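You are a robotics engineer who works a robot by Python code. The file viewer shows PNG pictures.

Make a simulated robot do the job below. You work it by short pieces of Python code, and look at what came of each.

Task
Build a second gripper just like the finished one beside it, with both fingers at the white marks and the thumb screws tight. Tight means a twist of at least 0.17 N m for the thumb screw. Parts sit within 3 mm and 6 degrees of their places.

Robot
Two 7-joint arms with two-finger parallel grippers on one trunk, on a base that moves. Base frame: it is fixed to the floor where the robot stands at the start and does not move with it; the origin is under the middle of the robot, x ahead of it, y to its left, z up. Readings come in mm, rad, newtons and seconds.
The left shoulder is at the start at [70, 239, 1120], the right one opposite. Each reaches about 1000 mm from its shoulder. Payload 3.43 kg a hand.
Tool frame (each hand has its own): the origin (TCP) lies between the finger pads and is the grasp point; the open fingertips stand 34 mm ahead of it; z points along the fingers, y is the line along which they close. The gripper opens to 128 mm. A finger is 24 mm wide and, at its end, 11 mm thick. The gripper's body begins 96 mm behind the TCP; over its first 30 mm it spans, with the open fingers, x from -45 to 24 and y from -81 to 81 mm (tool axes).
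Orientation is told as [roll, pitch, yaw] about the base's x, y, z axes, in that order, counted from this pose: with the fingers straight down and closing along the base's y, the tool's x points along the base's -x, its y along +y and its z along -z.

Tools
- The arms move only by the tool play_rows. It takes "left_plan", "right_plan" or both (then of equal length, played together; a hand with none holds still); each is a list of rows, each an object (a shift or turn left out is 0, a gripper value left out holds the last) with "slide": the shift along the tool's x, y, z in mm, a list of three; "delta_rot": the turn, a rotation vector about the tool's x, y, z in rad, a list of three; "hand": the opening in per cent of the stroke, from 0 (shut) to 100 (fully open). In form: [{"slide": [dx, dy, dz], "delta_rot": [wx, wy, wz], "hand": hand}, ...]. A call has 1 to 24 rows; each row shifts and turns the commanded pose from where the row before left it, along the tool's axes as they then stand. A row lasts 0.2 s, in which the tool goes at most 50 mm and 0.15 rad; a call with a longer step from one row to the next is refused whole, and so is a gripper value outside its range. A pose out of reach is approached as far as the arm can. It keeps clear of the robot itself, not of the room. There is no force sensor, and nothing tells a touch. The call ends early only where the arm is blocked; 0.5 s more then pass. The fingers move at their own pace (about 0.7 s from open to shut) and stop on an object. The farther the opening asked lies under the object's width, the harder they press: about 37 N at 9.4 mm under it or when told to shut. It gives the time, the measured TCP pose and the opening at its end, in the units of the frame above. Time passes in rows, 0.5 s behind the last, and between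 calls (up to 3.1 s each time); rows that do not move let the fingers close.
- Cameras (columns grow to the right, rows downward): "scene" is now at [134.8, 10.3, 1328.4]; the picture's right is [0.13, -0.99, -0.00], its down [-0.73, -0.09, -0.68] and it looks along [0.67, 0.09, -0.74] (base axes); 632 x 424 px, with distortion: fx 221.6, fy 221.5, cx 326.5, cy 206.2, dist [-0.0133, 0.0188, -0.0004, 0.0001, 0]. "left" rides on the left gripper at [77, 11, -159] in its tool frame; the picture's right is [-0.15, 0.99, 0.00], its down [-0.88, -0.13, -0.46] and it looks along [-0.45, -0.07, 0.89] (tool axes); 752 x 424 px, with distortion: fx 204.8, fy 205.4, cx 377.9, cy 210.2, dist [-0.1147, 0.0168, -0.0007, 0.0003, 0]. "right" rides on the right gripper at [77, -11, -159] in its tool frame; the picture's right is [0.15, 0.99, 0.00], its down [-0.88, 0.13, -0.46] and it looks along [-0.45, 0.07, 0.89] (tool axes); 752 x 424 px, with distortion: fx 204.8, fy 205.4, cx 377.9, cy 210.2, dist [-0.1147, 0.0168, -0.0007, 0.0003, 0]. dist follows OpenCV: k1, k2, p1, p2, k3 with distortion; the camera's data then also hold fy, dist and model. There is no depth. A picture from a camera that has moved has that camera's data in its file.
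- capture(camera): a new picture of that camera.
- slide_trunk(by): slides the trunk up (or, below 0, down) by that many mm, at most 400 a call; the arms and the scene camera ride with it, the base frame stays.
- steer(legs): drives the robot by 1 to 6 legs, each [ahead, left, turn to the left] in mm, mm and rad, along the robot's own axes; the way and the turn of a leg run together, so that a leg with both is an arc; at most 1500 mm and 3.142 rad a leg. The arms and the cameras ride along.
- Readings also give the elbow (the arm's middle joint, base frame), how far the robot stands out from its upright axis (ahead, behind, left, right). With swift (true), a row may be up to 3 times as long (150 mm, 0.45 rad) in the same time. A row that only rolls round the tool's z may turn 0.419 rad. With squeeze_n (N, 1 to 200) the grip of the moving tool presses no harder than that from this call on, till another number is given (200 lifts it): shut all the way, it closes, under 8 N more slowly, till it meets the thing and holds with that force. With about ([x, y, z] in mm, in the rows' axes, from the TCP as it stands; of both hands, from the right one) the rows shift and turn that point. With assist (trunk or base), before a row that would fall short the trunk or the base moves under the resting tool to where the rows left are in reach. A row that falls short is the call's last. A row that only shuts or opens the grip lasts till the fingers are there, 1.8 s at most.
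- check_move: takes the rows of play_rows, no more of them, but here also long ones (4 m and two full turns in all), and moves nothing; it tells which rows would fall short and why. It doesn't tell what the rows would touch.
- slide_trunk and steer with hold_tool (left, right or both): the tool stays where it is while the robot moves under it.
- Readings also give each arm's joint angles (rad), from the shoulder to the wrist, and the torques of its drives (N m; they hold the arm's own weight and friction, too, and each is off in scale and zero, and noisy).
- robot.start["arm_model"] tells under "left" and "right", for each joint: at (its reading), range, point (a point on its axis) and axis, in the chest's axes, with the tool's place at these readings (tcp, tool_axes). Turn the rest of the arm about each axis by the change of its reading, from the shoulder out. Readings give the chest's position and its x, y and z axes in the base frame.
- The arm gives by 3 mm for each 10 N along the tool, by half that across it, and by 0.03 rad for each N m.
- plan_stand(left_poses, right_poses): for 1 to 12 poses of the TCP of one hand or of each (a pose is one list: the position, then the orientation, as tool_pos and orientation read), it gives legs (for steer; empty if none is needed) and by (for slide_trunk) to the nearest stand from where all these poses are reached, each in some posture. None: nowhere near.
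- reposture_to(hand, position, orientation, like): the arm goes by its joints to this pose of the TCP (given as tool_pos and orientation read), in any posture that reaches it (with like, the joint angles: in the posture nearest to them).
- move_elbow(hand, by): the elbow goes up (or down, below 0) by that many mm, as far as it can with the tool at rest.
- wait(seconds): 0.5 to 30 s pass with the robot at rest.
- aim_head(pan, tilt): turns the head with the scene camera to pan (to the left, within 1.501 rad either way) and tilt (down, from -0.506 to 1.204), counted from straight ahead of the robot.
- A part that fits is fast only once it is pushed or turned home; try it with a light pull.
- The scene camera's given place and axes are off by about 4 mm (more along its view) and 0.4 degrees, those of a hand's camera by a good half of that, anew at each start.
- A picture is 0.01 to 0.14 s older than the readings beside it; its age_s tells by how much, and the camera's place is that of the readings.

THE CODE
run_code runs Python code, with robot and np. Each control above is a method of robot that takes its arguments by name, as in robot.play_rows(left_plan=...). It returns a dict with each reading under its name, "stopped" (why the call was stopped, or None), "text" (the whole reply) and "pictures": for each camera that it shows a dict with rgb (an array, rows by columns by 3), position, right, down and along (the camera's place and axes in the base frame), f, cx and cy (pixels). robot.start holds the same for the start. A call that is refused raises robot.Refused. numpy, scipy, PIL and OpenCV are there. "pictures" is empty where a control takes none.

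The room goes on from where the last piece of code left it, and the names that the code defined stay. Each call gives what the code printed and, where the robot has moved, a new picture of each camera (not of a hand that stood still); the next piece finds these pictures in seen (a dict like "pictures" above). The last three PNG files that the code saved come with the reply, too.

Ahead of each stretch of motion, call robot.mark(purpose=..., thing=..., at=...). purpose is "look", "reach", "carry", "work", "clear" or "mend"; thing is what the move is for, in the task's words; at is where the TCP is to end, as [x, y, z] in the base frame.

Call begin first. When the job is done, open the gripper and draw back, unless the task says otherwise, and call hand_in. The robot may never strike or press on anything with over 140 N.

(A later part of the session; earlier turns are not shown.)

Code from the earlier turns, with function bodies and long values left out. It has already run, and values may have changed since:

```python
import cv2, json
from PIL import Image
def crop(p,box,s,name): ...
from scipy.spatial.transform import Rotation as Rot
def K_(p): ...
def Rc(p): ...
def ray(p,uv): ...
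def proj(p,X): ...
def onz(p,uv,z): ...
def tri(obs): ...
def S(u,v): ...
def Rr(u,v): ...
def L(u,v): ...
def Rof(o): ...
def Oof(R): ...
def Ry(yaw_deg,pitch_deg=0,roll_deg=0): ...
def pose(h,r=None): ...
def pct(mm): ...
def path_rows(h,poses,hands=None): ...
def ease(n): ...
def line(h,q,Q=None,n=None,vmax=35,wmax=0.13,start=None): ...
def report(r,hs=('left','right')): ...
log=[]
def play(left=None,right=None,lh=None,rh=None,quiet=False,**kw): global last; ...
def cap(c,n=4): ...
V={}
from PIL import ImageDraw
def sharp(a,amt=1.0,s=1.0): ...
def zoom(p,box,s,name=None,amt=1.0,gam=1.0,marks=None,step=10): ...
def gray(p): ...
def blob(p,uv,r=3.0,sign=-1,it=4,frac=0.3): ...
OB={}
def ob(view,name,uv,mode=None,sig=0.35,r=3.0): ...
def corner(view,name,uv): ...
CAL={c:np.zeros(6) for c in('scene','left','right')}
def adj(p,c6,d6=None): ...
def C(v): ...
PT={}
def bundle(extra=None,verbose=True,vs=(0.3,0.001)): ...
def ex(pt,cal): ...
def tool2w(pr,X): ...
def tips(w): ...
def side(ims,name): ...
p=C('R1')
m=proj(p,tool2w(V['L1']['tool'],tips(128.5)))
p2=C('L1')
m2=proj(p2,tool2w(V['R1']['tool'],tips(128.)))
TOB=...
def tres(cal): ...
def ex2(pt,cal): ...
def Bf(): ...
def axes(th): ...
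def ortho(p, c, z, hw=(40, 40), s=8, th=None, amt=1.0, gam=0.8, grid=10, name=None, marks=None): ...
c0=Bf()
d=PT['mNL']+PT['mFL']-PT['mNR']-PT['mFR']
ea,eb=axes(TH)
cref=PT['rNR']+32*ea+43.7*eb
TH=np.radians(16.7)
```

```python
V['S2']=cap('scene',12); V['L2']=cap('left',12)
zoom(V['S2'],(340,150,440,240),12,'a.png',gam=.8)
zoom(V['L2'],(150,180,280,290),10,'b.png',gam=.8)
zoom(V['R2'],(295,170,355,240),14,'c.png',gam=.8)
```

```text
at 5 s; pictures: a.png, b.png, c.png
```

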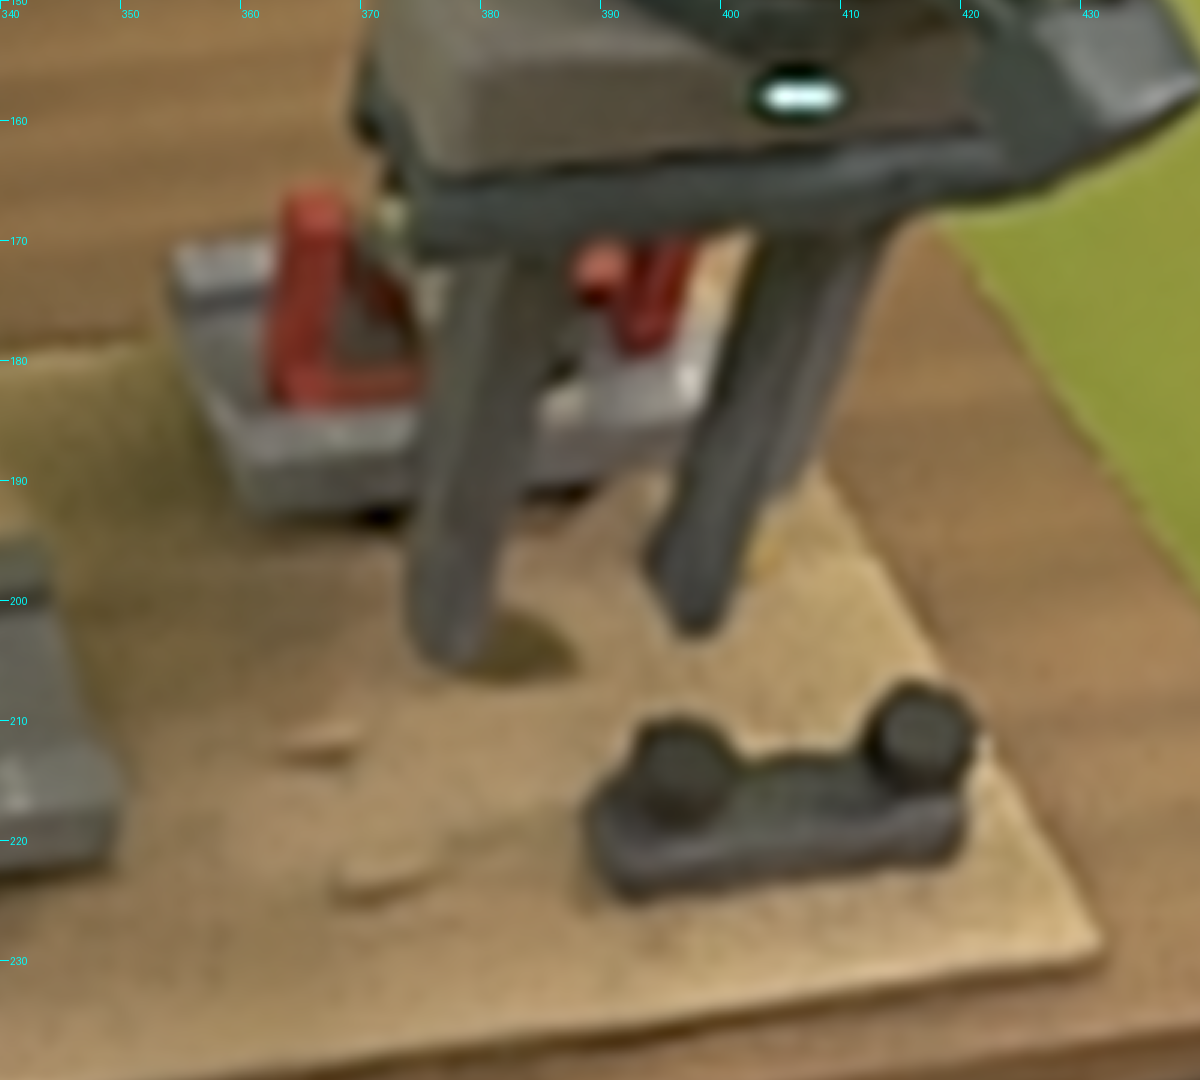

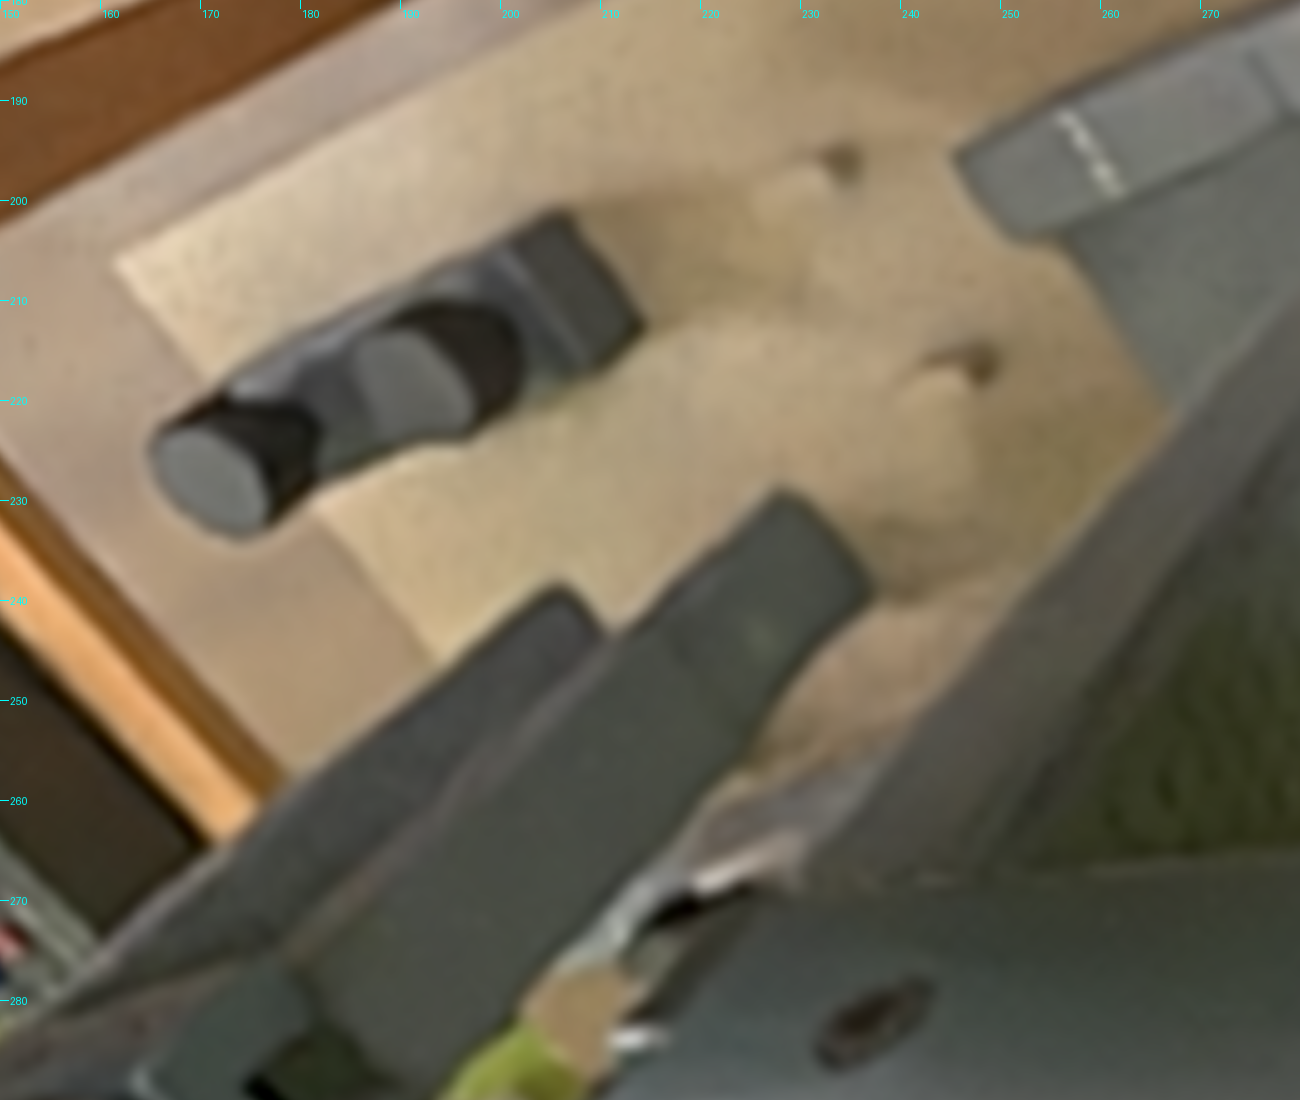

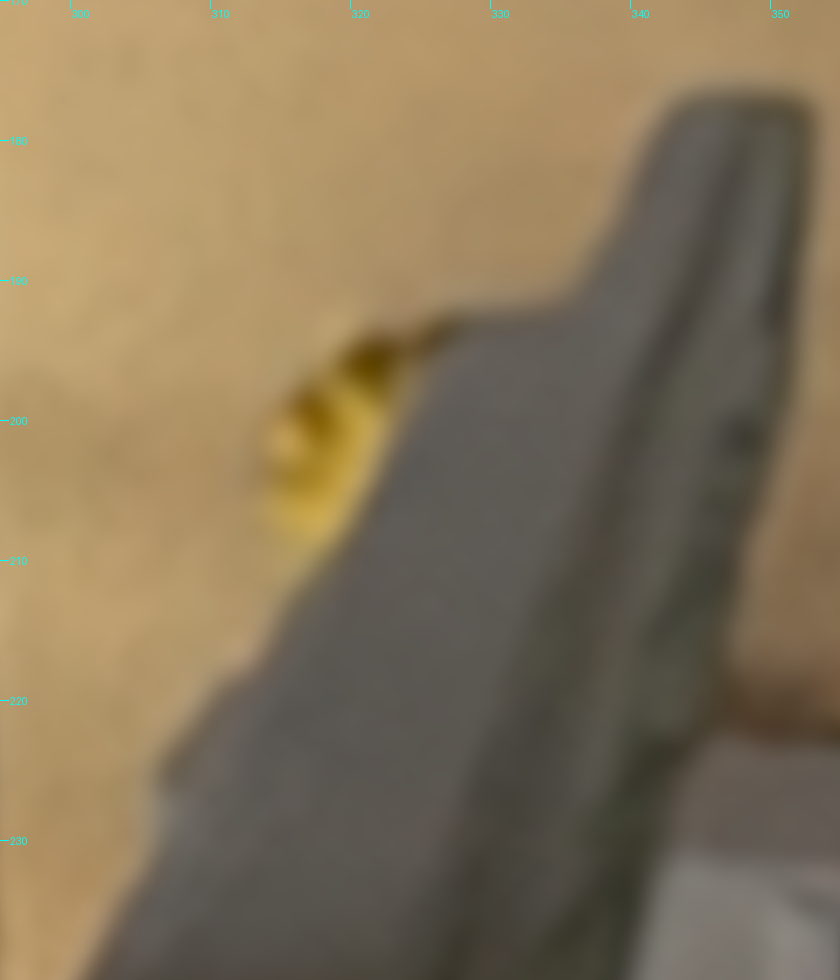

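```python
ea,eb=axes(TH)
def ab(X,c): d=np.array(X)-c; return np.array([d@ea,d@eb,X[2]])
for n in('hN','hF','mNR','mNL','mFR','mFL','cN','cM'): print(n,proj(C('R2'),PT[n])[0])
ob('R2','hN',(570.1,181.7),'d');ob('R2','hF',(540.4,236.6),'d');ob('R2','mNR',(534.7,174.5));ob('R2','mNL',(602.2,188.5));ob('R2','mFR',(507,233));ob('R2','mFL',(571,240));ob('R2','cN',(609.3,249.4),'d',r=2.5);ob('R2','cM',(605.6,264),'d',r=2.5)
corner('R2','bNR',(292,77))
TOB+=[('R2',[11.5,-24.1,34],(353.1,177.3)),('R2',[-11.5,-24.1,34],(351.8,198.5)),('R2',[11.5,24.1,34],(402.6,184.0)),('R2',[-11.5,24.1,34],(398.6,204.0))]
s=bundle(ex2); print(tres(CAL))
c0=Bf(); cref=PT['rNR']+32*ea+43.7*eb
ortho(C('R2'),cref-60*ea-30*eb,PT['gear'][2],(45,60),10,name='a.png')
print(ab(onz(C('R2'),(313.5,204),PT['gear'][2]-3),cref),ab(onz(C('S2'),(405,196.5),PT['gear'][2]-3),cref),ab(PT['gear'],cref))
print(ab(onz(C('R2'),(345,231.5),904),cref),ab(onz(C('R2'),(400,236.8),904),cref))
for uv in[(315.5,127.5),(379.5,136.5)]: print(ab(onz(C('R2'),uv,899),cref))
```

```text
hN [569.67 182.08]
hF [539.65 237.41]
mNR [533.86 174.81]
mNL [601.73 189.04]
mFR [505.9  232.98]
mFL [570.05 240.82]
cN [609.16 249.39]
cM [605.14 264.4 ]
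R2 bNR (292, 77) [291.64  77.34]
cost 47.49763435389227 123
scene [ 2.64  6.11 -2.23  5.17  2.08  3.42]
left [-0.24  1.86  5.72  3.62 -1.8  -2.43]
right [ 1.15 -0.21  0.48  1.05 -1.87 -1.48]
bFL [565.9  380.2  859.62] [1.42 2.18 1.42] R0(0.2,0.1) R1(-0.8,-0.6) S1(-0.6,-0.1)
bNL [344.97 312.24 859.55] [0.82 1.1  1.39] L0(0.3,-0.3) L1(-0.3,-0.2) R0(-0.1,0.5) R1(0.0,0.1) S1(0.1,-0.1)
bNR [ 506.36 -220.32  859.51] [0.64 0.85 1.39] L0(-0.2,0.3) L1(0.1,-0.2) R0(0.4,0.2) R1(0.5,0.1) R2(-0.6,-0.3) S1(-0.3,-0.4)
cF [550.96 307.29 867.32] [0.89 0.88 1.13] L0(-0.0,0.1) L1(0.0,-0.1) R1(0.0,-0.1)
cM [529.06 282.98 867.32] [0.71 0.8  1.11] L0(0.3,-0.1) L1(-0.1,0.2) R0(-0.1,-0.3) R1(0.0,0.1) R2(0.0,-0.1)
cN [506.45 259.35 867.31] [0.66 0.73 1.09] L0(-0.0,-0.0) L1(0.0,0.2) R1(-0.0,0.1) R2(0.0,-0.2)
gear [ 570.71 -103.03  868.61] [0.65 0.53 1.25] L0(-0.3,0.2) L1(0.1,-0.1) R0(0.3,0.3) R1(-0.0,-0.0) S1(0.1,0.2)
hF [532.7   77.78 903.09] [0.52 0.68 0.98] L0(0.1,0.0) R0(-0.1,-0.2) R1(-0.1,-0.2) R2(0.1,0.2)
hN [470.76  59.37 903.02] [0.45 0.45 0.83] L0(0.2,-0.2) L1(-0.1,-0.1) R0(-0.3,0.1) R1(-0.1,0.3) R2(0.1,-0.1) S1(0.1,0.1)
mFL [519.45 119.91 903.81] [0.52 0.49 0.8 ] L0(-0.1,0.4) L1(-0.1,-0.1) R0(0.2,-0.6) R1(0.2,-0.1) R2(-0.2,0.3)
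mFR [544.86  35.52 903.86] [0.51 0.53 0.81] R0(0.3,0.2) R1(0.0,-0.1) R2(-0.2,-0.2) S1(-0.1,-0.2)
mNL [457.89 101.18 903.8 ] [0.48 0.48 0.8 ] L0(-0.4,-1.1) L1(0.0,0.1) R0(-0.2,0.2) R1(0.1,-0.3) R2(0.1,0.1) S1(0.0,-0.1)
mNR [483.39  17.38 903.88] [0.45 0.43 0.8 ] L0(-0.0,1.3) L1(0.1,-0.1) R0(-0.0,0.8) R1(0.2,-0.1) R2(-0.1,0.0) S1(0.4,1.1)
rNR [ 625.54 -132.73  903.83] [0.73 0.56 0.82] R0(-0.0,-0.0) R1(-0.0,-0.1) S1(-0.2,-0.3)
[ 1.08  0.1   0.62  0.37  0.85  0.18  0.49 -0.16  0.01  0.04  0.01 -0.31 -0.03  0.06 -0.19  0.14 -0.13 -0.36 -0.94 -0.17 -1.17 -0.27 -1.51  0.5 ]
[-45.88 -67.32 865.61] [-53.3  -66.79 865.61] [-75.99   0.5  868.61]
[-40.04 -25.46 904.  ] [-41.62  29.62 904.  ]
[-132.96  -57.53  899.  ]
[-132.8    -4.81  899.  ]
at 5 s; pictures: a.png
```

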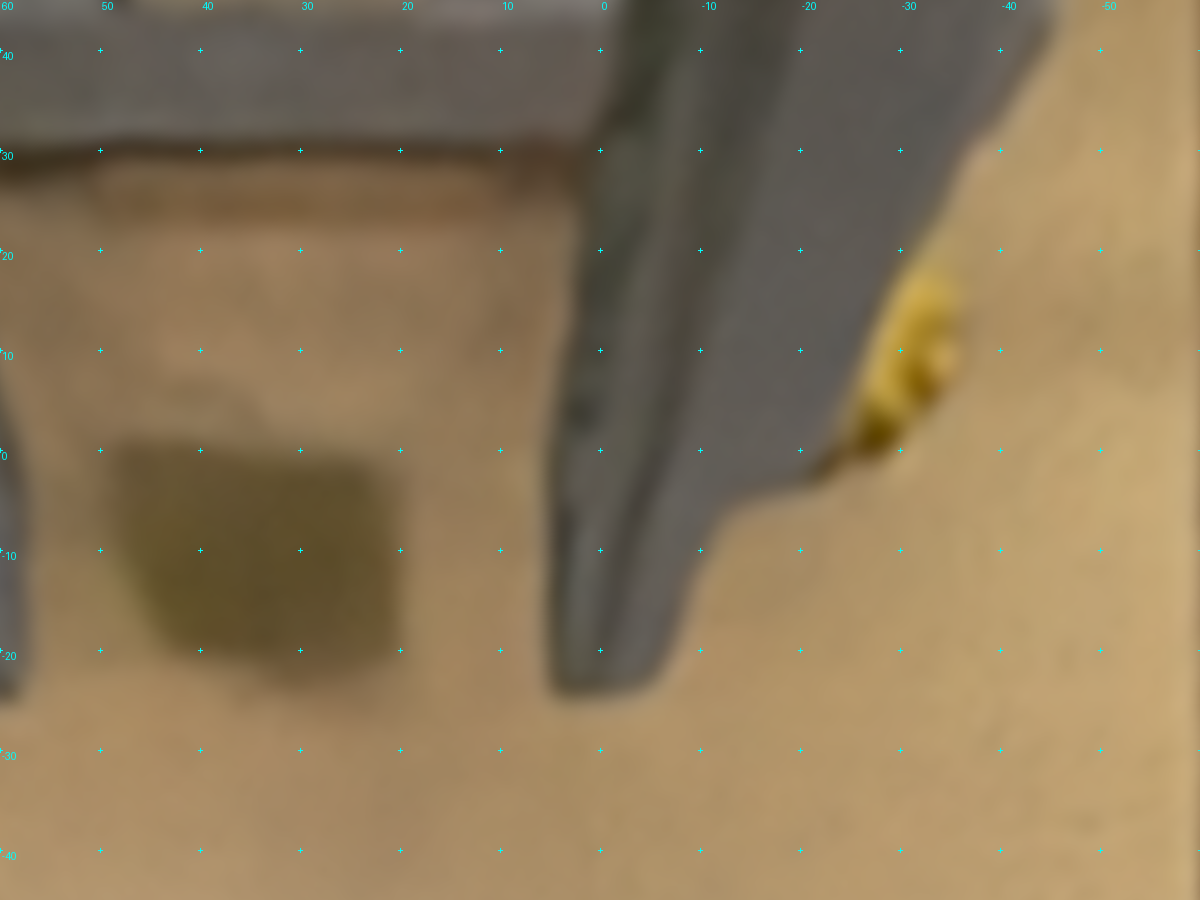

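```python
def W(c,a,b,z): X=np.array(c,float)+a*ea+b*eb; X[2]=z; return X
g=W(cref,-58,-53,915); print(g)
robot.mark(purpose='reach',thing='gear (at its new place)',at=[g[0],g[1],897])
play(right=line('right',g,n=4),rh=pct(42))
V['R3']=cap('right',12)
zoom(V['R3'],(330,165,420,255),12,'a.png',gam=.8)
ortho(C('R3'),W(cref,-47,-53,0),PT['gear'][2],(25,25),20,name='b.png',grid=5)
zoom(V['R3'],(290,60,680,270),4,'c.png',gam=.8)
```

```text
[ 603.31 -149.11  915.  ]
t 6.5 stopped None
right [ 603.1 -151.   914.9] rpy [ 0.17  0.17 16.56] w 41.9 | err [-0.21 -1.89 -0.1 ] [ 0.12  0.21 -0.14]
   q [ 1.68  0.59 -1.64  1.78 -1.48  1.54 -2.25] tq [25.39 -1.41 10.34 -0.49  0.12  0.24  0.22]
at 7 s; pictures: scene, right, a.png, b.png, c.png
```

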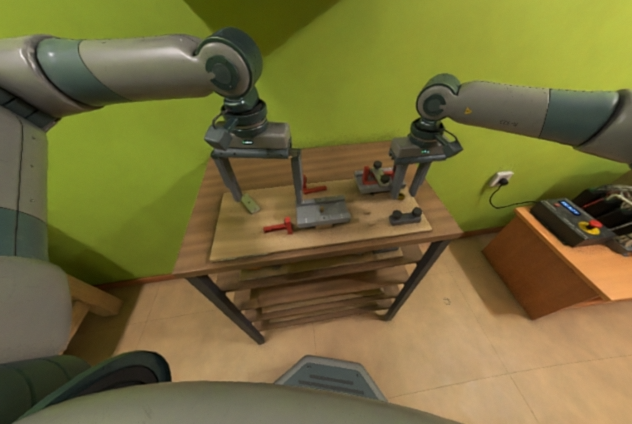

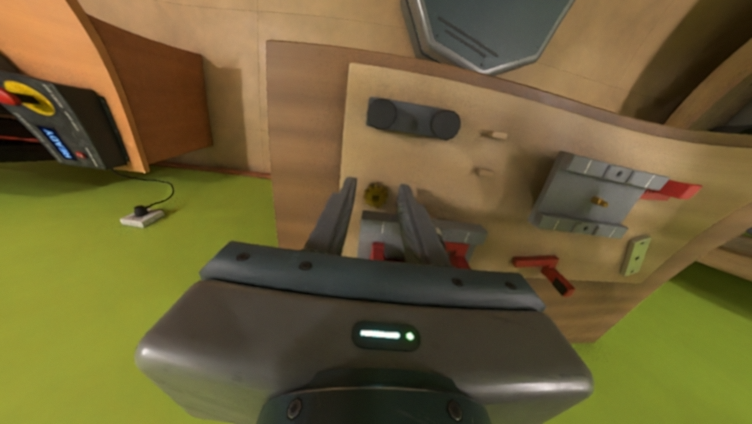

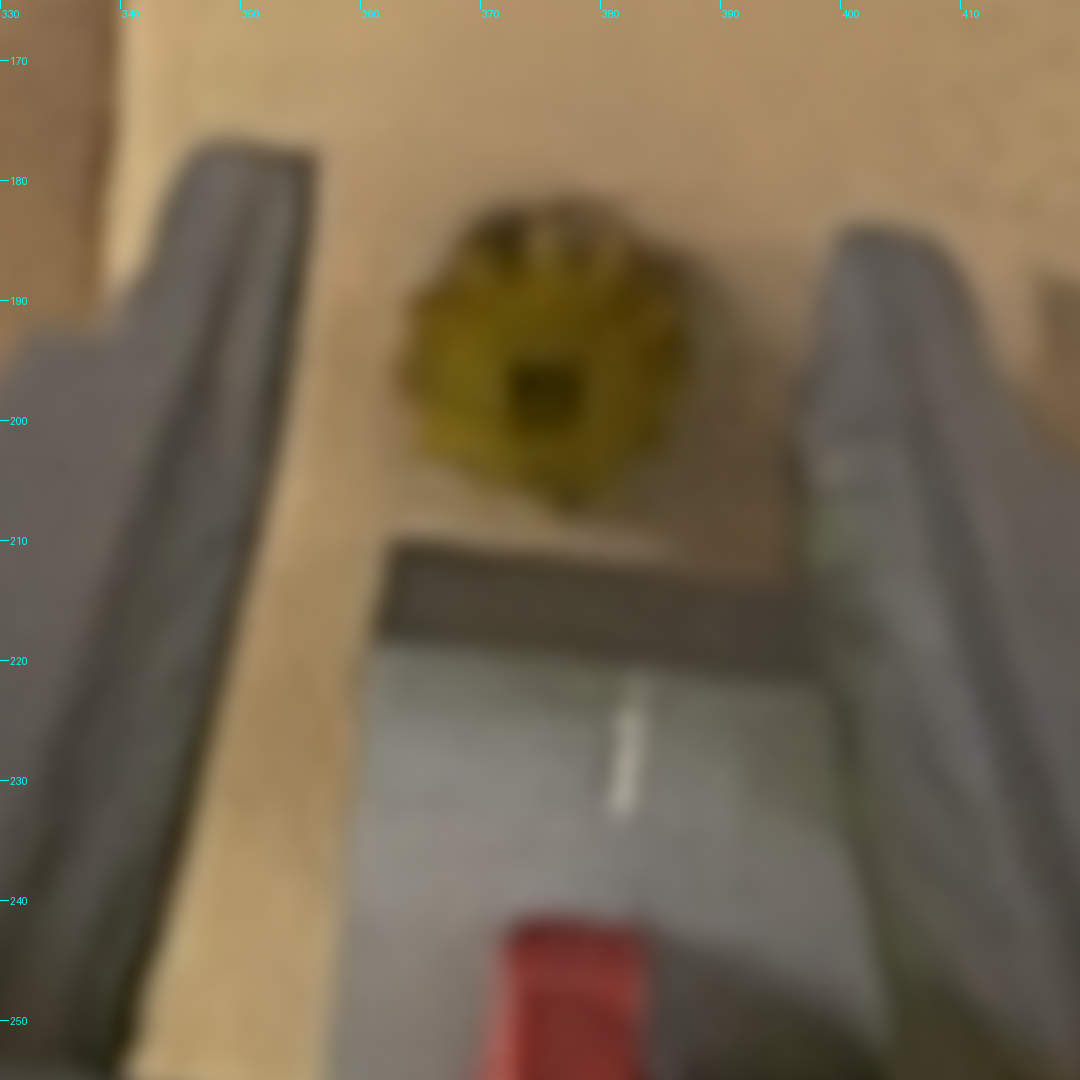

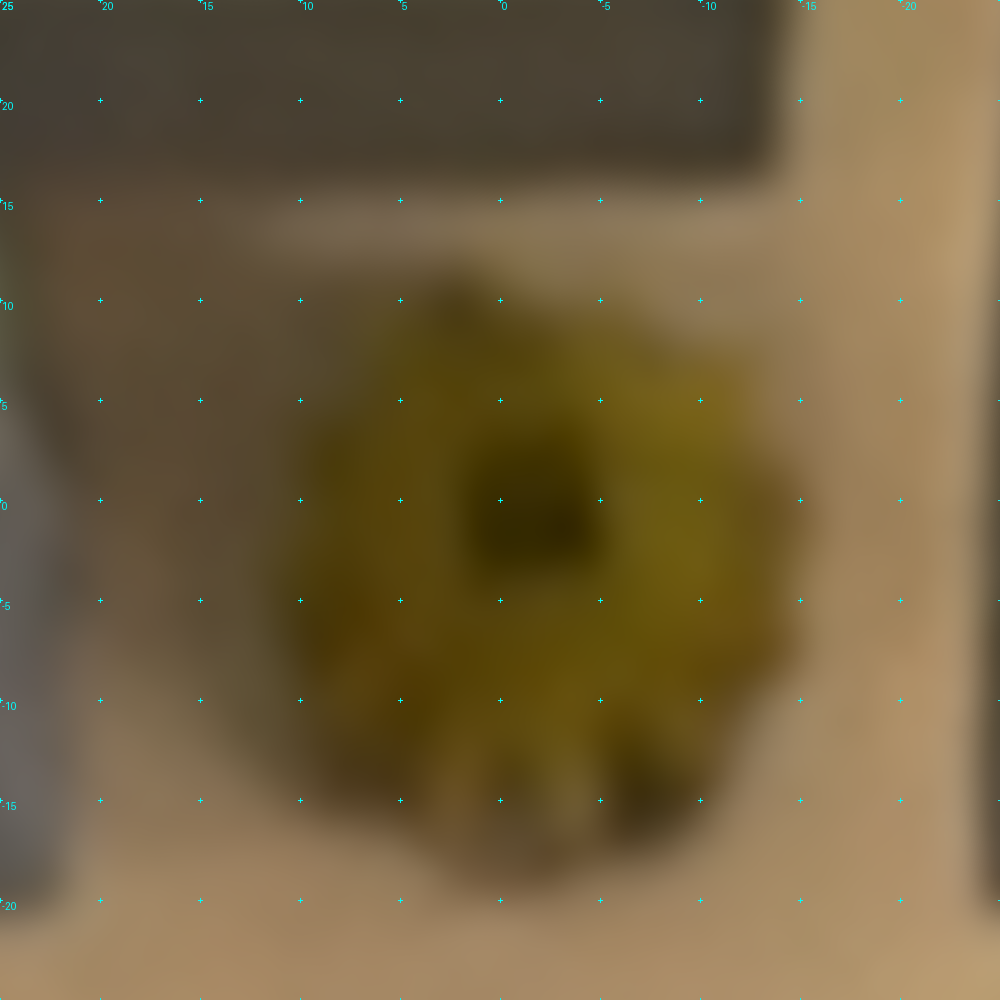

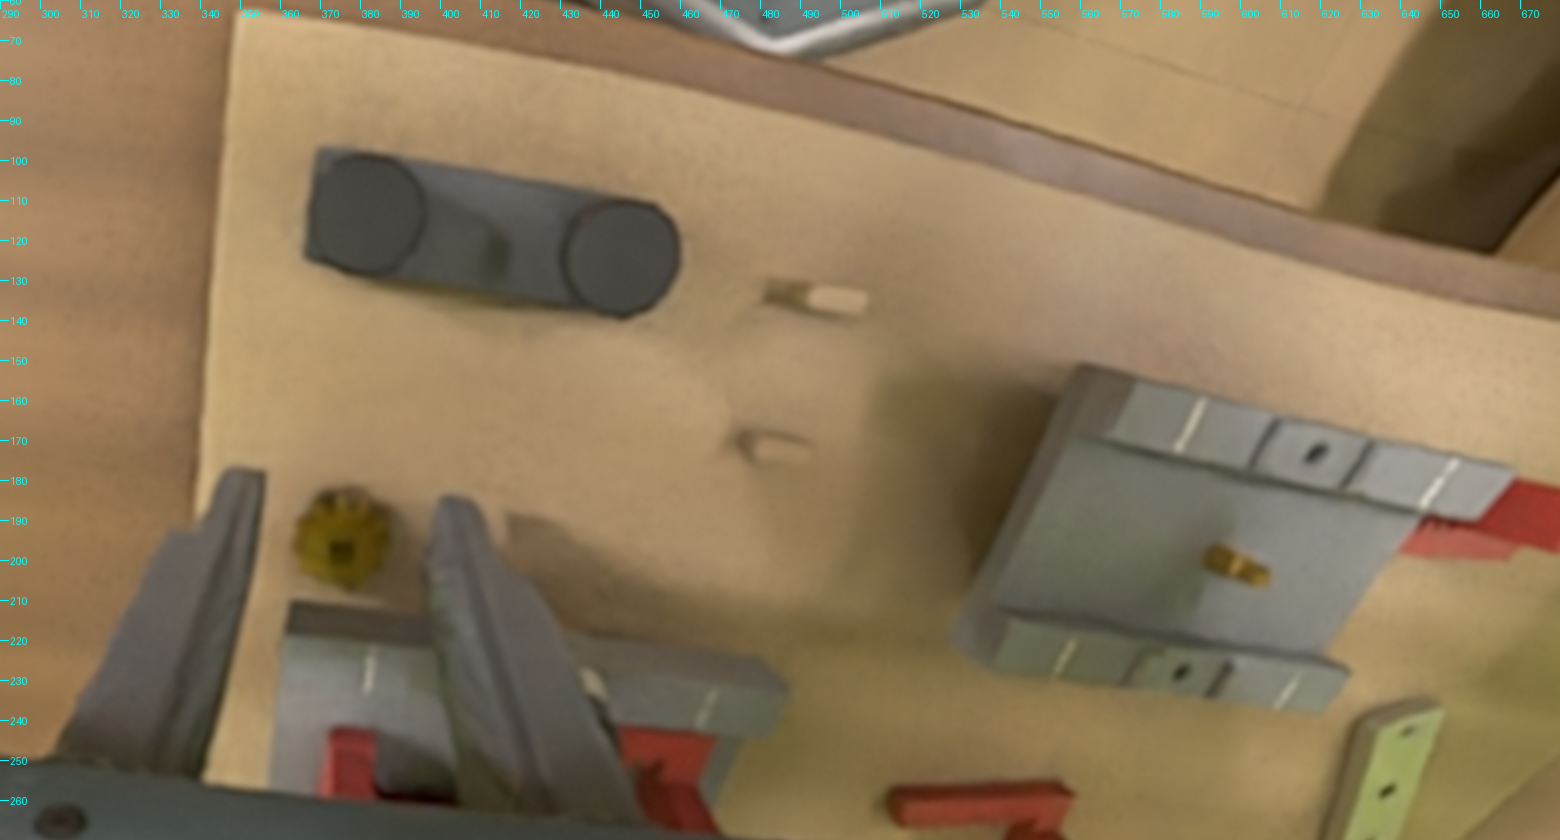

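```python
for n in('hN','hF','mNR','mNL','mFR','mFL','cN','cM','rNR'): print(n,proj(C('R3'),PT[n])[0])
ob('R3','hN',(619.3,173.2),'d');ob('R3','hF',(585.3,228),'d');ob('R3','mNR',(587.5,166));ob('R3','mNL',(649.3,181.3));ob('R3','mFR',(556.6,224.2));ob('R3','mFL',(612,232));ob('R3','cM',(636.7,257.7),'d',r=2.5)
ob('R3','rNR',(382.5,227));ob('R3','rNL',(467,237.3))
corner('R3','bNR',(349,62.5))
TOB+=[('R3',[11.5,-21,34],(356.7,177.8)),('R3',[11.5,21,34],(399.3,183.6))]
s=bundle(ex2); print(tres(CAL))
c0=Bf(); cref=(PT['rNR']+PT['rNL'])/2+32.2*ea; print(cref)
gz=PT['gear'][2]
G=onz(C('R3'),(375.4,198.0),gz); print(G,ab(G,cref))
arr=ortho(C('R3'),G,gz,(20,20),10,grid=None,amt=1.5,gam=1)
yel=(arr[...,0]+arr[...,1])/2-arr[...,2]; yel2=yel/(arr.sum(-1)+1)
def nrm(a): return np.clip((a-a.min())/(a.max()-a.min())*255,0,255).astype(np.uint8)
side([Image.fromarray(nrm(x)).convert('RGB').resize((500,500)) for x in(yel2,arr[...,2],arr[...,1])],'a.png')
side([zoom(V['R3'],(580,185,620,220),16),zoom(V['R2'],(532,192,572,227),16)],'b.png')
zoom(V['R3'],(630,165,710,215),14,'c.png')
```

```text
hN [619.13 174.57]
hF [585.8  228.64]
mNR [588.57 167.15]
mNL [650.1  181.21]
mFR [557.2  224.51]
mFL [613.17 232.26]
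cN [642.53 243.07]
cM [637.01 258.12]
rNR [383.98 228.38]
R3 bNR (349, 62.5) [349.23  62.63]
cost 62.670040469268095 146
scene [ 2.41  6.08 -2.68  5.75  1.43  3.33]
left [-0.19  1.83  5.96  3.64 -1.54 -2.76]
right [ 1.6   0.11  0.53  0.45 -0.19 -1.29]
bFL [566.48 380.62 858.24] [1.4  2.13 1.31] R0(0.2,0.2) R1(-0.8,-0.6) S1(-0.6,-0.0)
bNL [345.04 312.74 858.18] [0.81 1.09 1.29] L0(0.4,-0.3) L1(-0.3,-0.2) R0(-0.1,0.5) R1(0.0,0.1) S1(0.1,-0.0)
bNR [ 506.59 -221.68  858.12] [0.54 0.69 1.28] L0(-0.2,0.3) L1(0.1,-0.3) R0(0.0,0.2) R1(0.1,0.1) R2(-1.1,-0.4) R3(0.8,0.2) S1(-0.2,-0.2)
cF [551.44 307.45 866.36] [0.87 0.86 1.05] L0(0.0,0.2) L1(-0.0,-0.1) R1(0.1,-0.0)
cM [529.39 283.07 866.39] [0.67 0.78 1.01] L0(0.3,-0.1) L1(-0.2,0.2) R0(-0.1,-0.2) R1(0.1,0.1) R2(0.1,-0.0) R3(-0.2,-0.0)
cN [506.8  259.42 866.34] [0.65 0.71 1.01] L0(-0.0,-0.0) L1(0.0,0.1) R1(0.0,0.1) R2(0.0,-0.1)
gear [ 570.86 -103.37  868.07] [0.62 0.5  1.21] L0(-0.3,0.2) L1(0.1,-0.1) R0(0.2,0.3) R1(-0.0,-0.1) S1(0.1,0.2)
hF [532.87  77.6  902.61] [0.47 0.65 0.88] L0(0.1,0.1) R0(-0.1,-0.2) R1(-0.1,-0.2) R2(0.1,0.1) R3(-0.0,0.0)
hN [470.74  59.2  902.64] [0.43 0.45 0.77] L0(0.2,-0.2) L1(-0.2,-0.2) R0(-0.2,0.1) R1(0.0,0.1) R2(0.3,-0.3) R3(-0.2,0.5) S1(0.1,0.0)
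mFL [519.87 119.77 903.15] [0.49 0.48 0.75] L0(-0.0,0.5) L1(-0.1,-0.0) R0(0.2,-0.5) R1(0.1,-0.1) R2(-0.4,0.4) R3(0.4,-0.2)
mFR [545.14  35.61 903.27] [0.45 0.5  0.77] R0(0.4,0.2) R1(0.1,0.0) R2(-0.2,-0.1) R3(-0.1,-0.2) S1(-0.2,-0.2)
mNL [458.21 101.23 903.21] [0.46 0.48 0.75] L0(-0.3,-1.0) L1(0.2,0.2) R0(-0.2,0.3) R1(0.1,-0.2) R2(0.0,0.3) R3(-0.0,-0.5) S1(0.0,-0.2)
mNR [483.47  17.22 903.26] [0.42 0.42 0.75] L0(0.0,1.3) L1(0.2,-0.1) R0(-0.0,0.7) R1(0.1,-0.2) R2(-0.2,-0.2) R3(0.2,0.3) S1(0.4,1.1)
rNL [600.03 -49.61 904.08] [0.8  1.04 1.74] R1(-0.0,0.0) R3(0.0,-0.0)
rNR [ 625.61 -133.41  903.19] [0.59 0.43 0.77] R0(-0.2,-0.1) R1(-0.2,-0.4) R3(0.2,0.3) S1(-0.1,-0.2)
[ 0.99 -0.11  0.54  0.16  0.8  -0.02  0.45 -0.34 -0.07  0.06 -0.05 -0.27  0.03  0.   -0.12  0.12 -0.24 -0.58 -1.03 -0.36 -1.27 -0.48 -1.59  0.31  0.52  0.95
 -0.11  1.05]
[643.66 -82.26 903.63]
[ 614.41 -146.62  868.07] [-46.51 -53.24 868.07]
at 7 s; pictures: a.png, b.png, c.png
```

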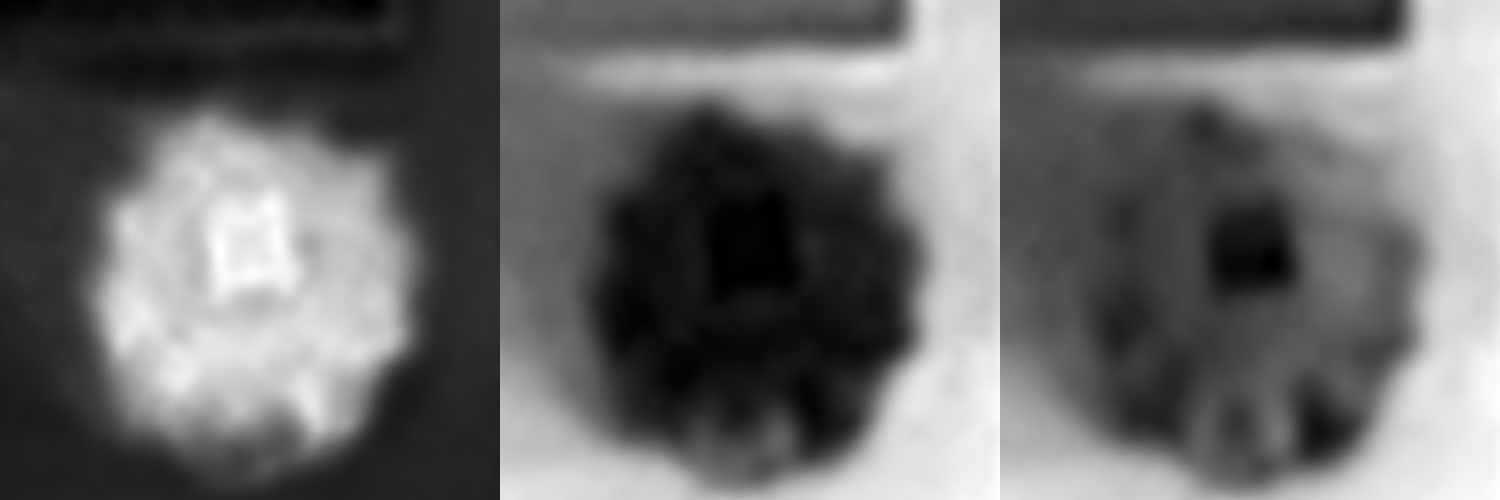

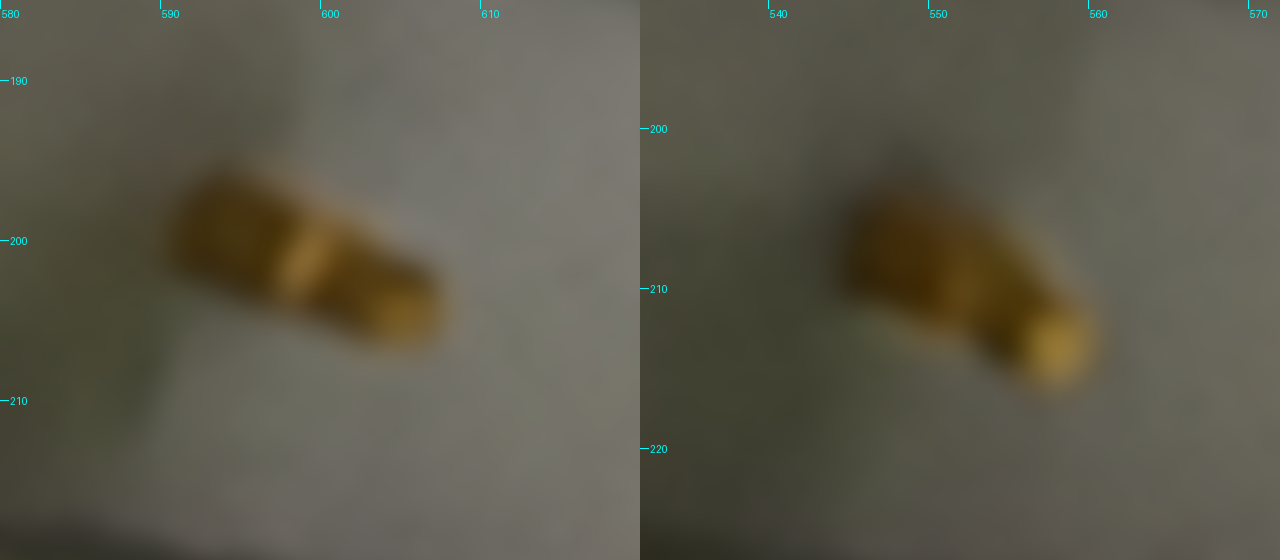

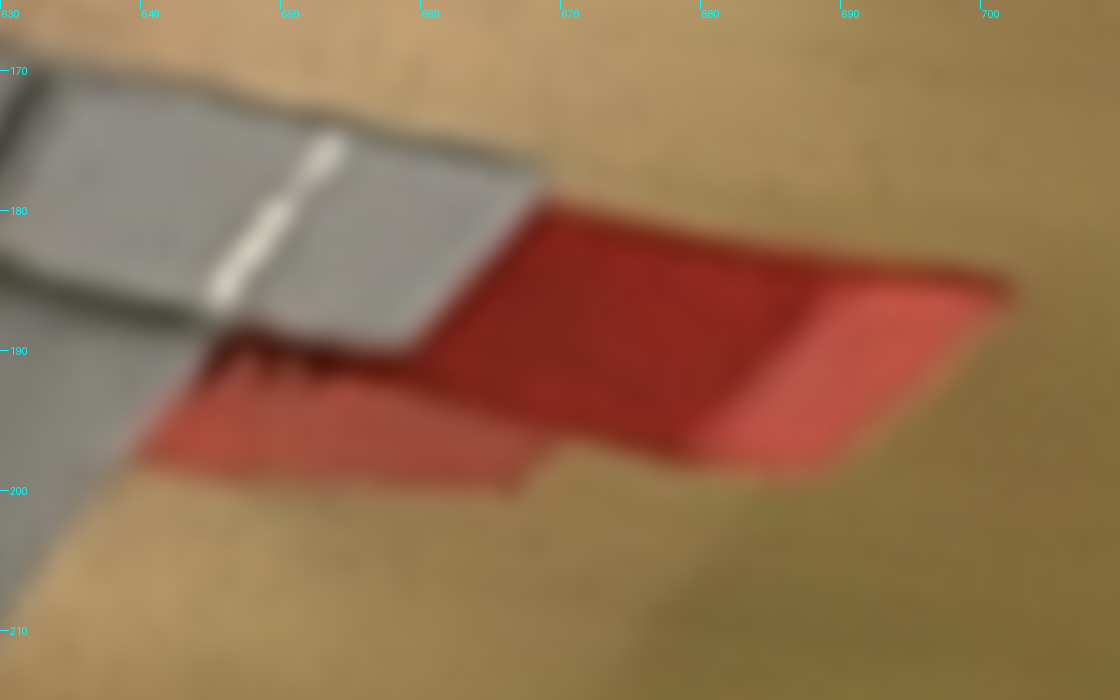

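```python
np.set_printoptions(precision=3)
for v in('R0','R1','R2','R3','L0','L1','L2'):
    p=V[v]; t,R=p['tool']; print(v,R.T@(p['position']-t),Rot.from_matrix(Rc(p)@R).as_rotvec()*1000,p['position'])
for i in range(3):
    p=robot.capture(camera='right')['pictures']['right']; print(p['position'],p['along'],p['age_s'])
for r in log:
    if 'right' in r['pictures']: print('log',r['pictures']['right']['position'])
print(seen['right']['position'])
print(log[-1]['text'])
np.set_printoptions(precision=2)
```

```text
R0 [  77.071  -11.882 -158.811] [  390.372   335.584 -1397.196] [ 407.2 -209.2 1353.6]
R1 [  76.756  -12.326 -159.346] [  389.174   335.346 -1396.615] [ 495.9 -136.2 1159.4]
R2 [  76.054  -10.968 -158.563] [  390.149   334.319 -1394.921] [ 498.9 -136.5 1074.3]
R3 [  78.059  -12.031 -159.003] [  390.41    336.674 -1394.157] [ 532.3 -185.1 1074.1]
L0 [  76.208    9.417 -158.457] [  351.587   403.177 -1682.161] [ 401.   222.8 1306.7]
L1 [  76.819   11.957 -160.385] [  349.385   408.679 -1683.527] [ 381.8  187.1 1159.7]
L2 [  76.733   11.893 -160.385] [  349.745   408.258 -1681.67 ] [ 381.8  187.1 1159.7]
[ 532.3 -185.1 1074.1] [ 0.41   0.195 -0.891] 0.028
[ 532.3 -185.1 1074.1] [ 0.41   0.195 -0.891] 0.028
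[ 532.3 -185.1 1074.1] [ 0.41   0.195 -0.891] 0.028
[ 532.3 -185.1 1074.1]
clock: 6.5
left_tool_pos: [459.7, 182.4, 999.6]
left_orientation: [0.004, -0.003, 0.089]
left_grip_width: 128.5
left_joint angles: [1.801, 0.764, -1.485, 2.225, 1.845, -1.663, 1.566]
left_joint torques: [24.64, -2.2, 7.76, -0.6, 0.11, -0.05, 0.18]
left_elbow: [390.8, 513.4, 1202.3]
right_tool_pos: [603.1, -151.0, 914.9]
right_orientation: [0.003, 0.003, 0.289]
right_grip_width: 41.9
right_joint angles: [1.681, 0.592, -1.635, 1.782, -1.484, 1.545, -2.246]
right_joint torques: [25.39, -1.41, 10.34, -0.49, 0.12, 0.24, 0.22]
right_elbow: [442.9, -449.7, 1158.4]
right joints allow a turn about the tool's z of: [5.236, -0.698]
trunk travel left (down, up): [-600.0, 340.0]
robot x, y, heading: [0.9, 1.8, -0.0]
stands out: [654.0, 299.0, 584.0, 522.0]
chest position: [4.7, 0.5, 1120.9]
chest axes: [[1.0, 0.0, -0.0042], [0.0, 1.0, -0.0001], [0.0042, 0.0001, 1.0]]
head pan, tilt: [0.127, 0.826]
at 7 s; pictures: none, as the robot has not moved
```

```python
NOM={'right':np.array([77,-11,-159.]),'left':np.array([77,11,-159.])}
RN={c:Rot.from_matrix([Rc(V[v])@V[v]['tool'][1] for v in V if V[v]['cam']==c]).mean().as_matrix() for c in NOM}
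for v in V:
    if 'raw' not in V[v]: V[v]['raw']=(np.array(V[v]['position']),Rc(V[v]))
def blend(p,al):
    if 'raw' not in p: p['raw']=(np.array(p['position']),Rc(p))
    if p['cam']=='scene': return p
    t,R=p['tool']; pos=t+R@NOM[p['cam']]; Rt=RN[p['cam']]@R.T
    p['position']=(1-al)*p['raw'][0]+al*pos
    p['right'],p['down'],p['along']=Rot.from_rotvec(al*Rot.from_matrix(Rt@p['raw'][1].T).as_rotvec()).as_matrix()@p['raw'][1]
    return p
def camtool(c,cal=None):
    p=dict(V['R0' if c=='right' else 'L0']); p['position']=NOM[c]; p['right'],p['down'],p['along']=RN[c]
    return adj(p,(cal or CAL)[c])
def tres(cal):
    return np.concatenate([proj(camtool(V[v]['cam'],cal),X)[0]-uv for v,X,uv in TOB])
for al in(0,.5,1):
    for v in V: blend(V[v],al)
    for vs in((0.1,0.0003),(.3,.001),(.6,.001),(.6,.002)):
        s=bundle(ex2,False,vs); print(al,vs,round(s.cost,1),PT['hN'],PT['bNR'][2],CAL['right']*[1,1,1,1e3,1e3,1e3])
print(tres(CAL))
```

```text
0 (0.1, 0.0003) 73.9 [471.43  59.39 902.99] 858.599032952658 [ 0.51  0.03  0.24  1.43 -1.39 -4.48]
0 (0.3, 0.001) 50.6 [471.19  59.13 902.61] 858.0836440642713 [ 0.77  0.21  0.25  0.66 -0.27 -2.41]
0 (0.6, 0.001) 43.9 [471.12  59.08 902.48] 858.0017952458725 [ 0.75  0.25  0.41  0.39 -0.32 -2.04]
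0 (0.6, 0.002) 41.8 [471.13  59.12 902.42] 857.9112853171466 [ 0.81  0.37  0.42 -0.2  -0.03 -1.87]
0.5 (0.1, 0.0003) 65.6 [471.11  59.5  902.73] 858.0221997634383 [ 0.56 -0.15  0.28  2.26 -1.11 -2.51]
0.5 (0.3, 0.001) 45.8 [471.02  59.27 902.55] 857.8097643126745 [ 0.83  0.15  0.34  0.86  0.01 -1.57]
0.5 (0.6, 0.001) 41.4 [470.98  59.24 902.51] 857.9213061987409 [ 0.79  0.21  0.47  0.5  -0.13 -1.52]
0.5 (0.6, 0.002) 39.2 [470.99  59.28 902.43] 857.7950548357832 [ 0.84  0.35  0.47 -0.17  0.1  -1.44]
1 (0.1, 0.0003) 70.9 [470.83  59.64 902.5 ] 857.4982572965055 [ 0.61 -0.37  0.34  3.24 -0.9  -0.61]
1 (0.3, 0.001) 47.2 [470.88  59.41 902.48] 857.5364596807613 [ 0.88  0.08  0.43  1.09  0.27 -0.75]
1 (0.6, 0.001) 42.7 [470.85  59.39 902.51] 857.8119290437013 [ 0.84  0.17  0.54  0.62  0.09 -1.03]
1 (0.6, 0.002) 39.8 [470.86  59.44 902.42] 857.655326660123 [ 0.87  0.33  0.54 -0.13  0.24 -1.04]
[ 0.28 -0.26 -0.15  0.04  0.28 -0.04 -0.08 -0.33 -0.06  0.05 -0.07 -0.26  0.06  0.09 -0.12  0.21  0.79 -0.   -0.02  0.1  -0.43  0.04 -0.76  0.73  0.33 -0.08
 -0.19  0.  ]
at 7 s; pictures: none, as the robot has not moved
```

```python
for v in V: blend(V[v],.5)
_cap=cap
def cap(c,n=8): return blend(_cap(c,n),.5)
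VS=(.45,.0012)
s=bundle(ex2,False,VS)
c0=Bf(); cref=(PT['rNR']+PT['rNL'])/2+32.2*ea; gz=PT['gear'][2]
G=onz(C('R3'),(375.4,198.0),gz); print(G,ab(G,cref))
e=[ab(onz(C('R3'),uv,903),cref) for uv in[(361.3,218.2),(397,221.5)]]; print(e)
aedge=np.mean([x[0] for x in e])
g=W(cref,aedge-13.8,ab(G,cref)[1]+1,894.3); print(g,ab(g,cref))
robot.mark(purpose='reach',thing='gear',at=g.tolist())
ps=line('right',g,n=3)
play(right=ps+[ps[-1]]*2,rh=[None]*4+[0],squeeze_n=20)
V['R4']=cap('right',12)
zoom(V['R4'],(335,165,415,245),12,'a.png',gam=.7)
```

```text
[ 614.74 -146.71  867.98] [-46.54 -53.2  867.98]
[array([-39.06, -65.53, 903.  ]), array([-40.3 , -31.07, 903.  ])]
[ 607.8  -147.74  894.3 ] [-53.48 -52.2  894.3 ]
t 8.5 stopped None
right [ 606.4 -149.2  895.4] rpy [-0.06  0.06 16.56] w 26.2 | err [-1.4  -1.46  1.1 ] [-0.07  0.04 -0.14]
   q [ 1.65  0.58 -1.65  1.77 -1.51  1.52 -2.25] tq [23.97 -1.36  9.74 -0.32  0.17  0.12  0.18]
at 9 s; pictures: scene, right, a.png
```

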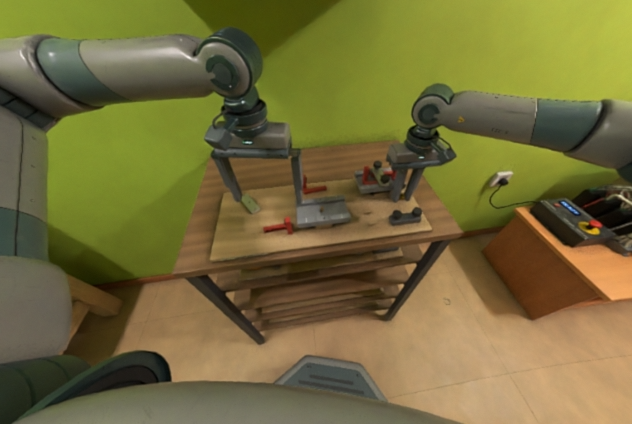

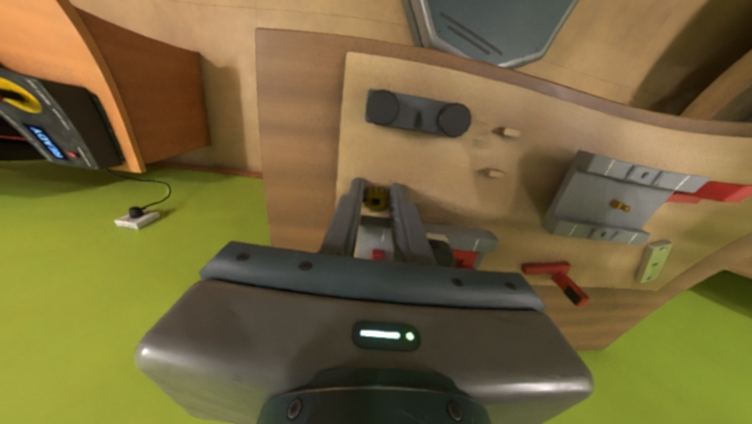

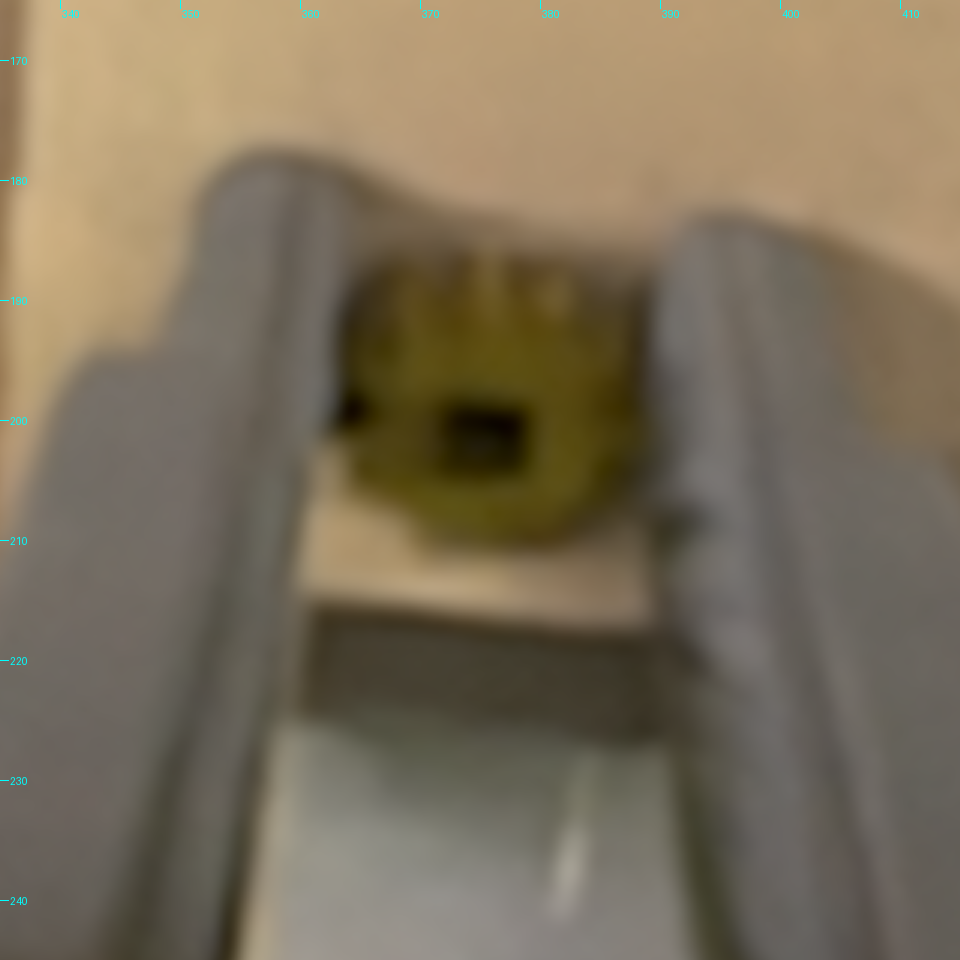

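```python
def tpose(p):
    # tool pose implied by the (blended, adjusted) camera of a view
    q=C(p) ; ct=camtool(q['cam']); R=Rc(q).T@Rc(ct); return q['position']-R@ct['position'],R
zoom(V['R4'],(530,140,720,260),8,'a.png',gam=.8,marks=proj(C('R4'),[PT[n] for n in('hN','hF','mNR','mNL','mFR','mFL')]))
for n in('hN','hF','mNR','mNL','mFR','mFL','cM','rNR'): print(n,proj(C('R4'),PT[n])[0])
for n in('hN','hF','cM'): ob('R4',n,proj(C('R4'),PT[n])[0],'d')
corner('R4','bNR',(346,52))
ob('R2','pin',(558.2,213.7),sig=.5);ob('R3','pin',(605.3,204.5),sig=.5);ob('R1','pin',(508.9,185.6),sig=.6);ob('L0','pin',(308.8,171.8),sig=.6)
def ex3(pt,cal): return ex2(pt,cal)+list((pt['pin']-(pt['hN']+pt['hF'])/2)[:2]/.2)
s=bundle(ex3,False,VS); print(s.cost,PT['pin'],Bf(),PT['gear'],PT['bNR'])
gz=PT['gear'][2]
guv=blob(V['R4'],(375.2,201.7),4); print(guv)
G=onz(C('R4'),guv,gz); t,R=tpose('R4'); Gt=R.T@(G-t); print(G,t,Gt)
print(tri([(C('R3'),(375.4,198.0)),(C('R4'),guv)]))
```

```text
hN [644.47 175.13]
hF [603.33 234.33]
mNR [610.02 167.2 ]
mNL [682.49 182.3 ]
mFR [573.11 230.23]
mFL [632.77 238.21]
cM [654.74 264.38]
rNR [383.43 234.52]
R4 bNR (346, 52) [346.72  51.61]
45.78703266973453 [502.26  68.57 907.26] [502.19  68.55 902.19] [ 571.25 -103.57  867.79] [ 506.83 -222.2   857.64]
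(np.float64(375.29), np.float64(201.28))
[ 614.76 -146.82  867.79] [ 607.06 -149.02  895.25] [-8.04 -0.07 27.45]
(array([ 615.97, -146.29,  864.89]), [[-0.0, -0.0], [0.0, 0.0]])
at 9 s; pictures: a.png
```

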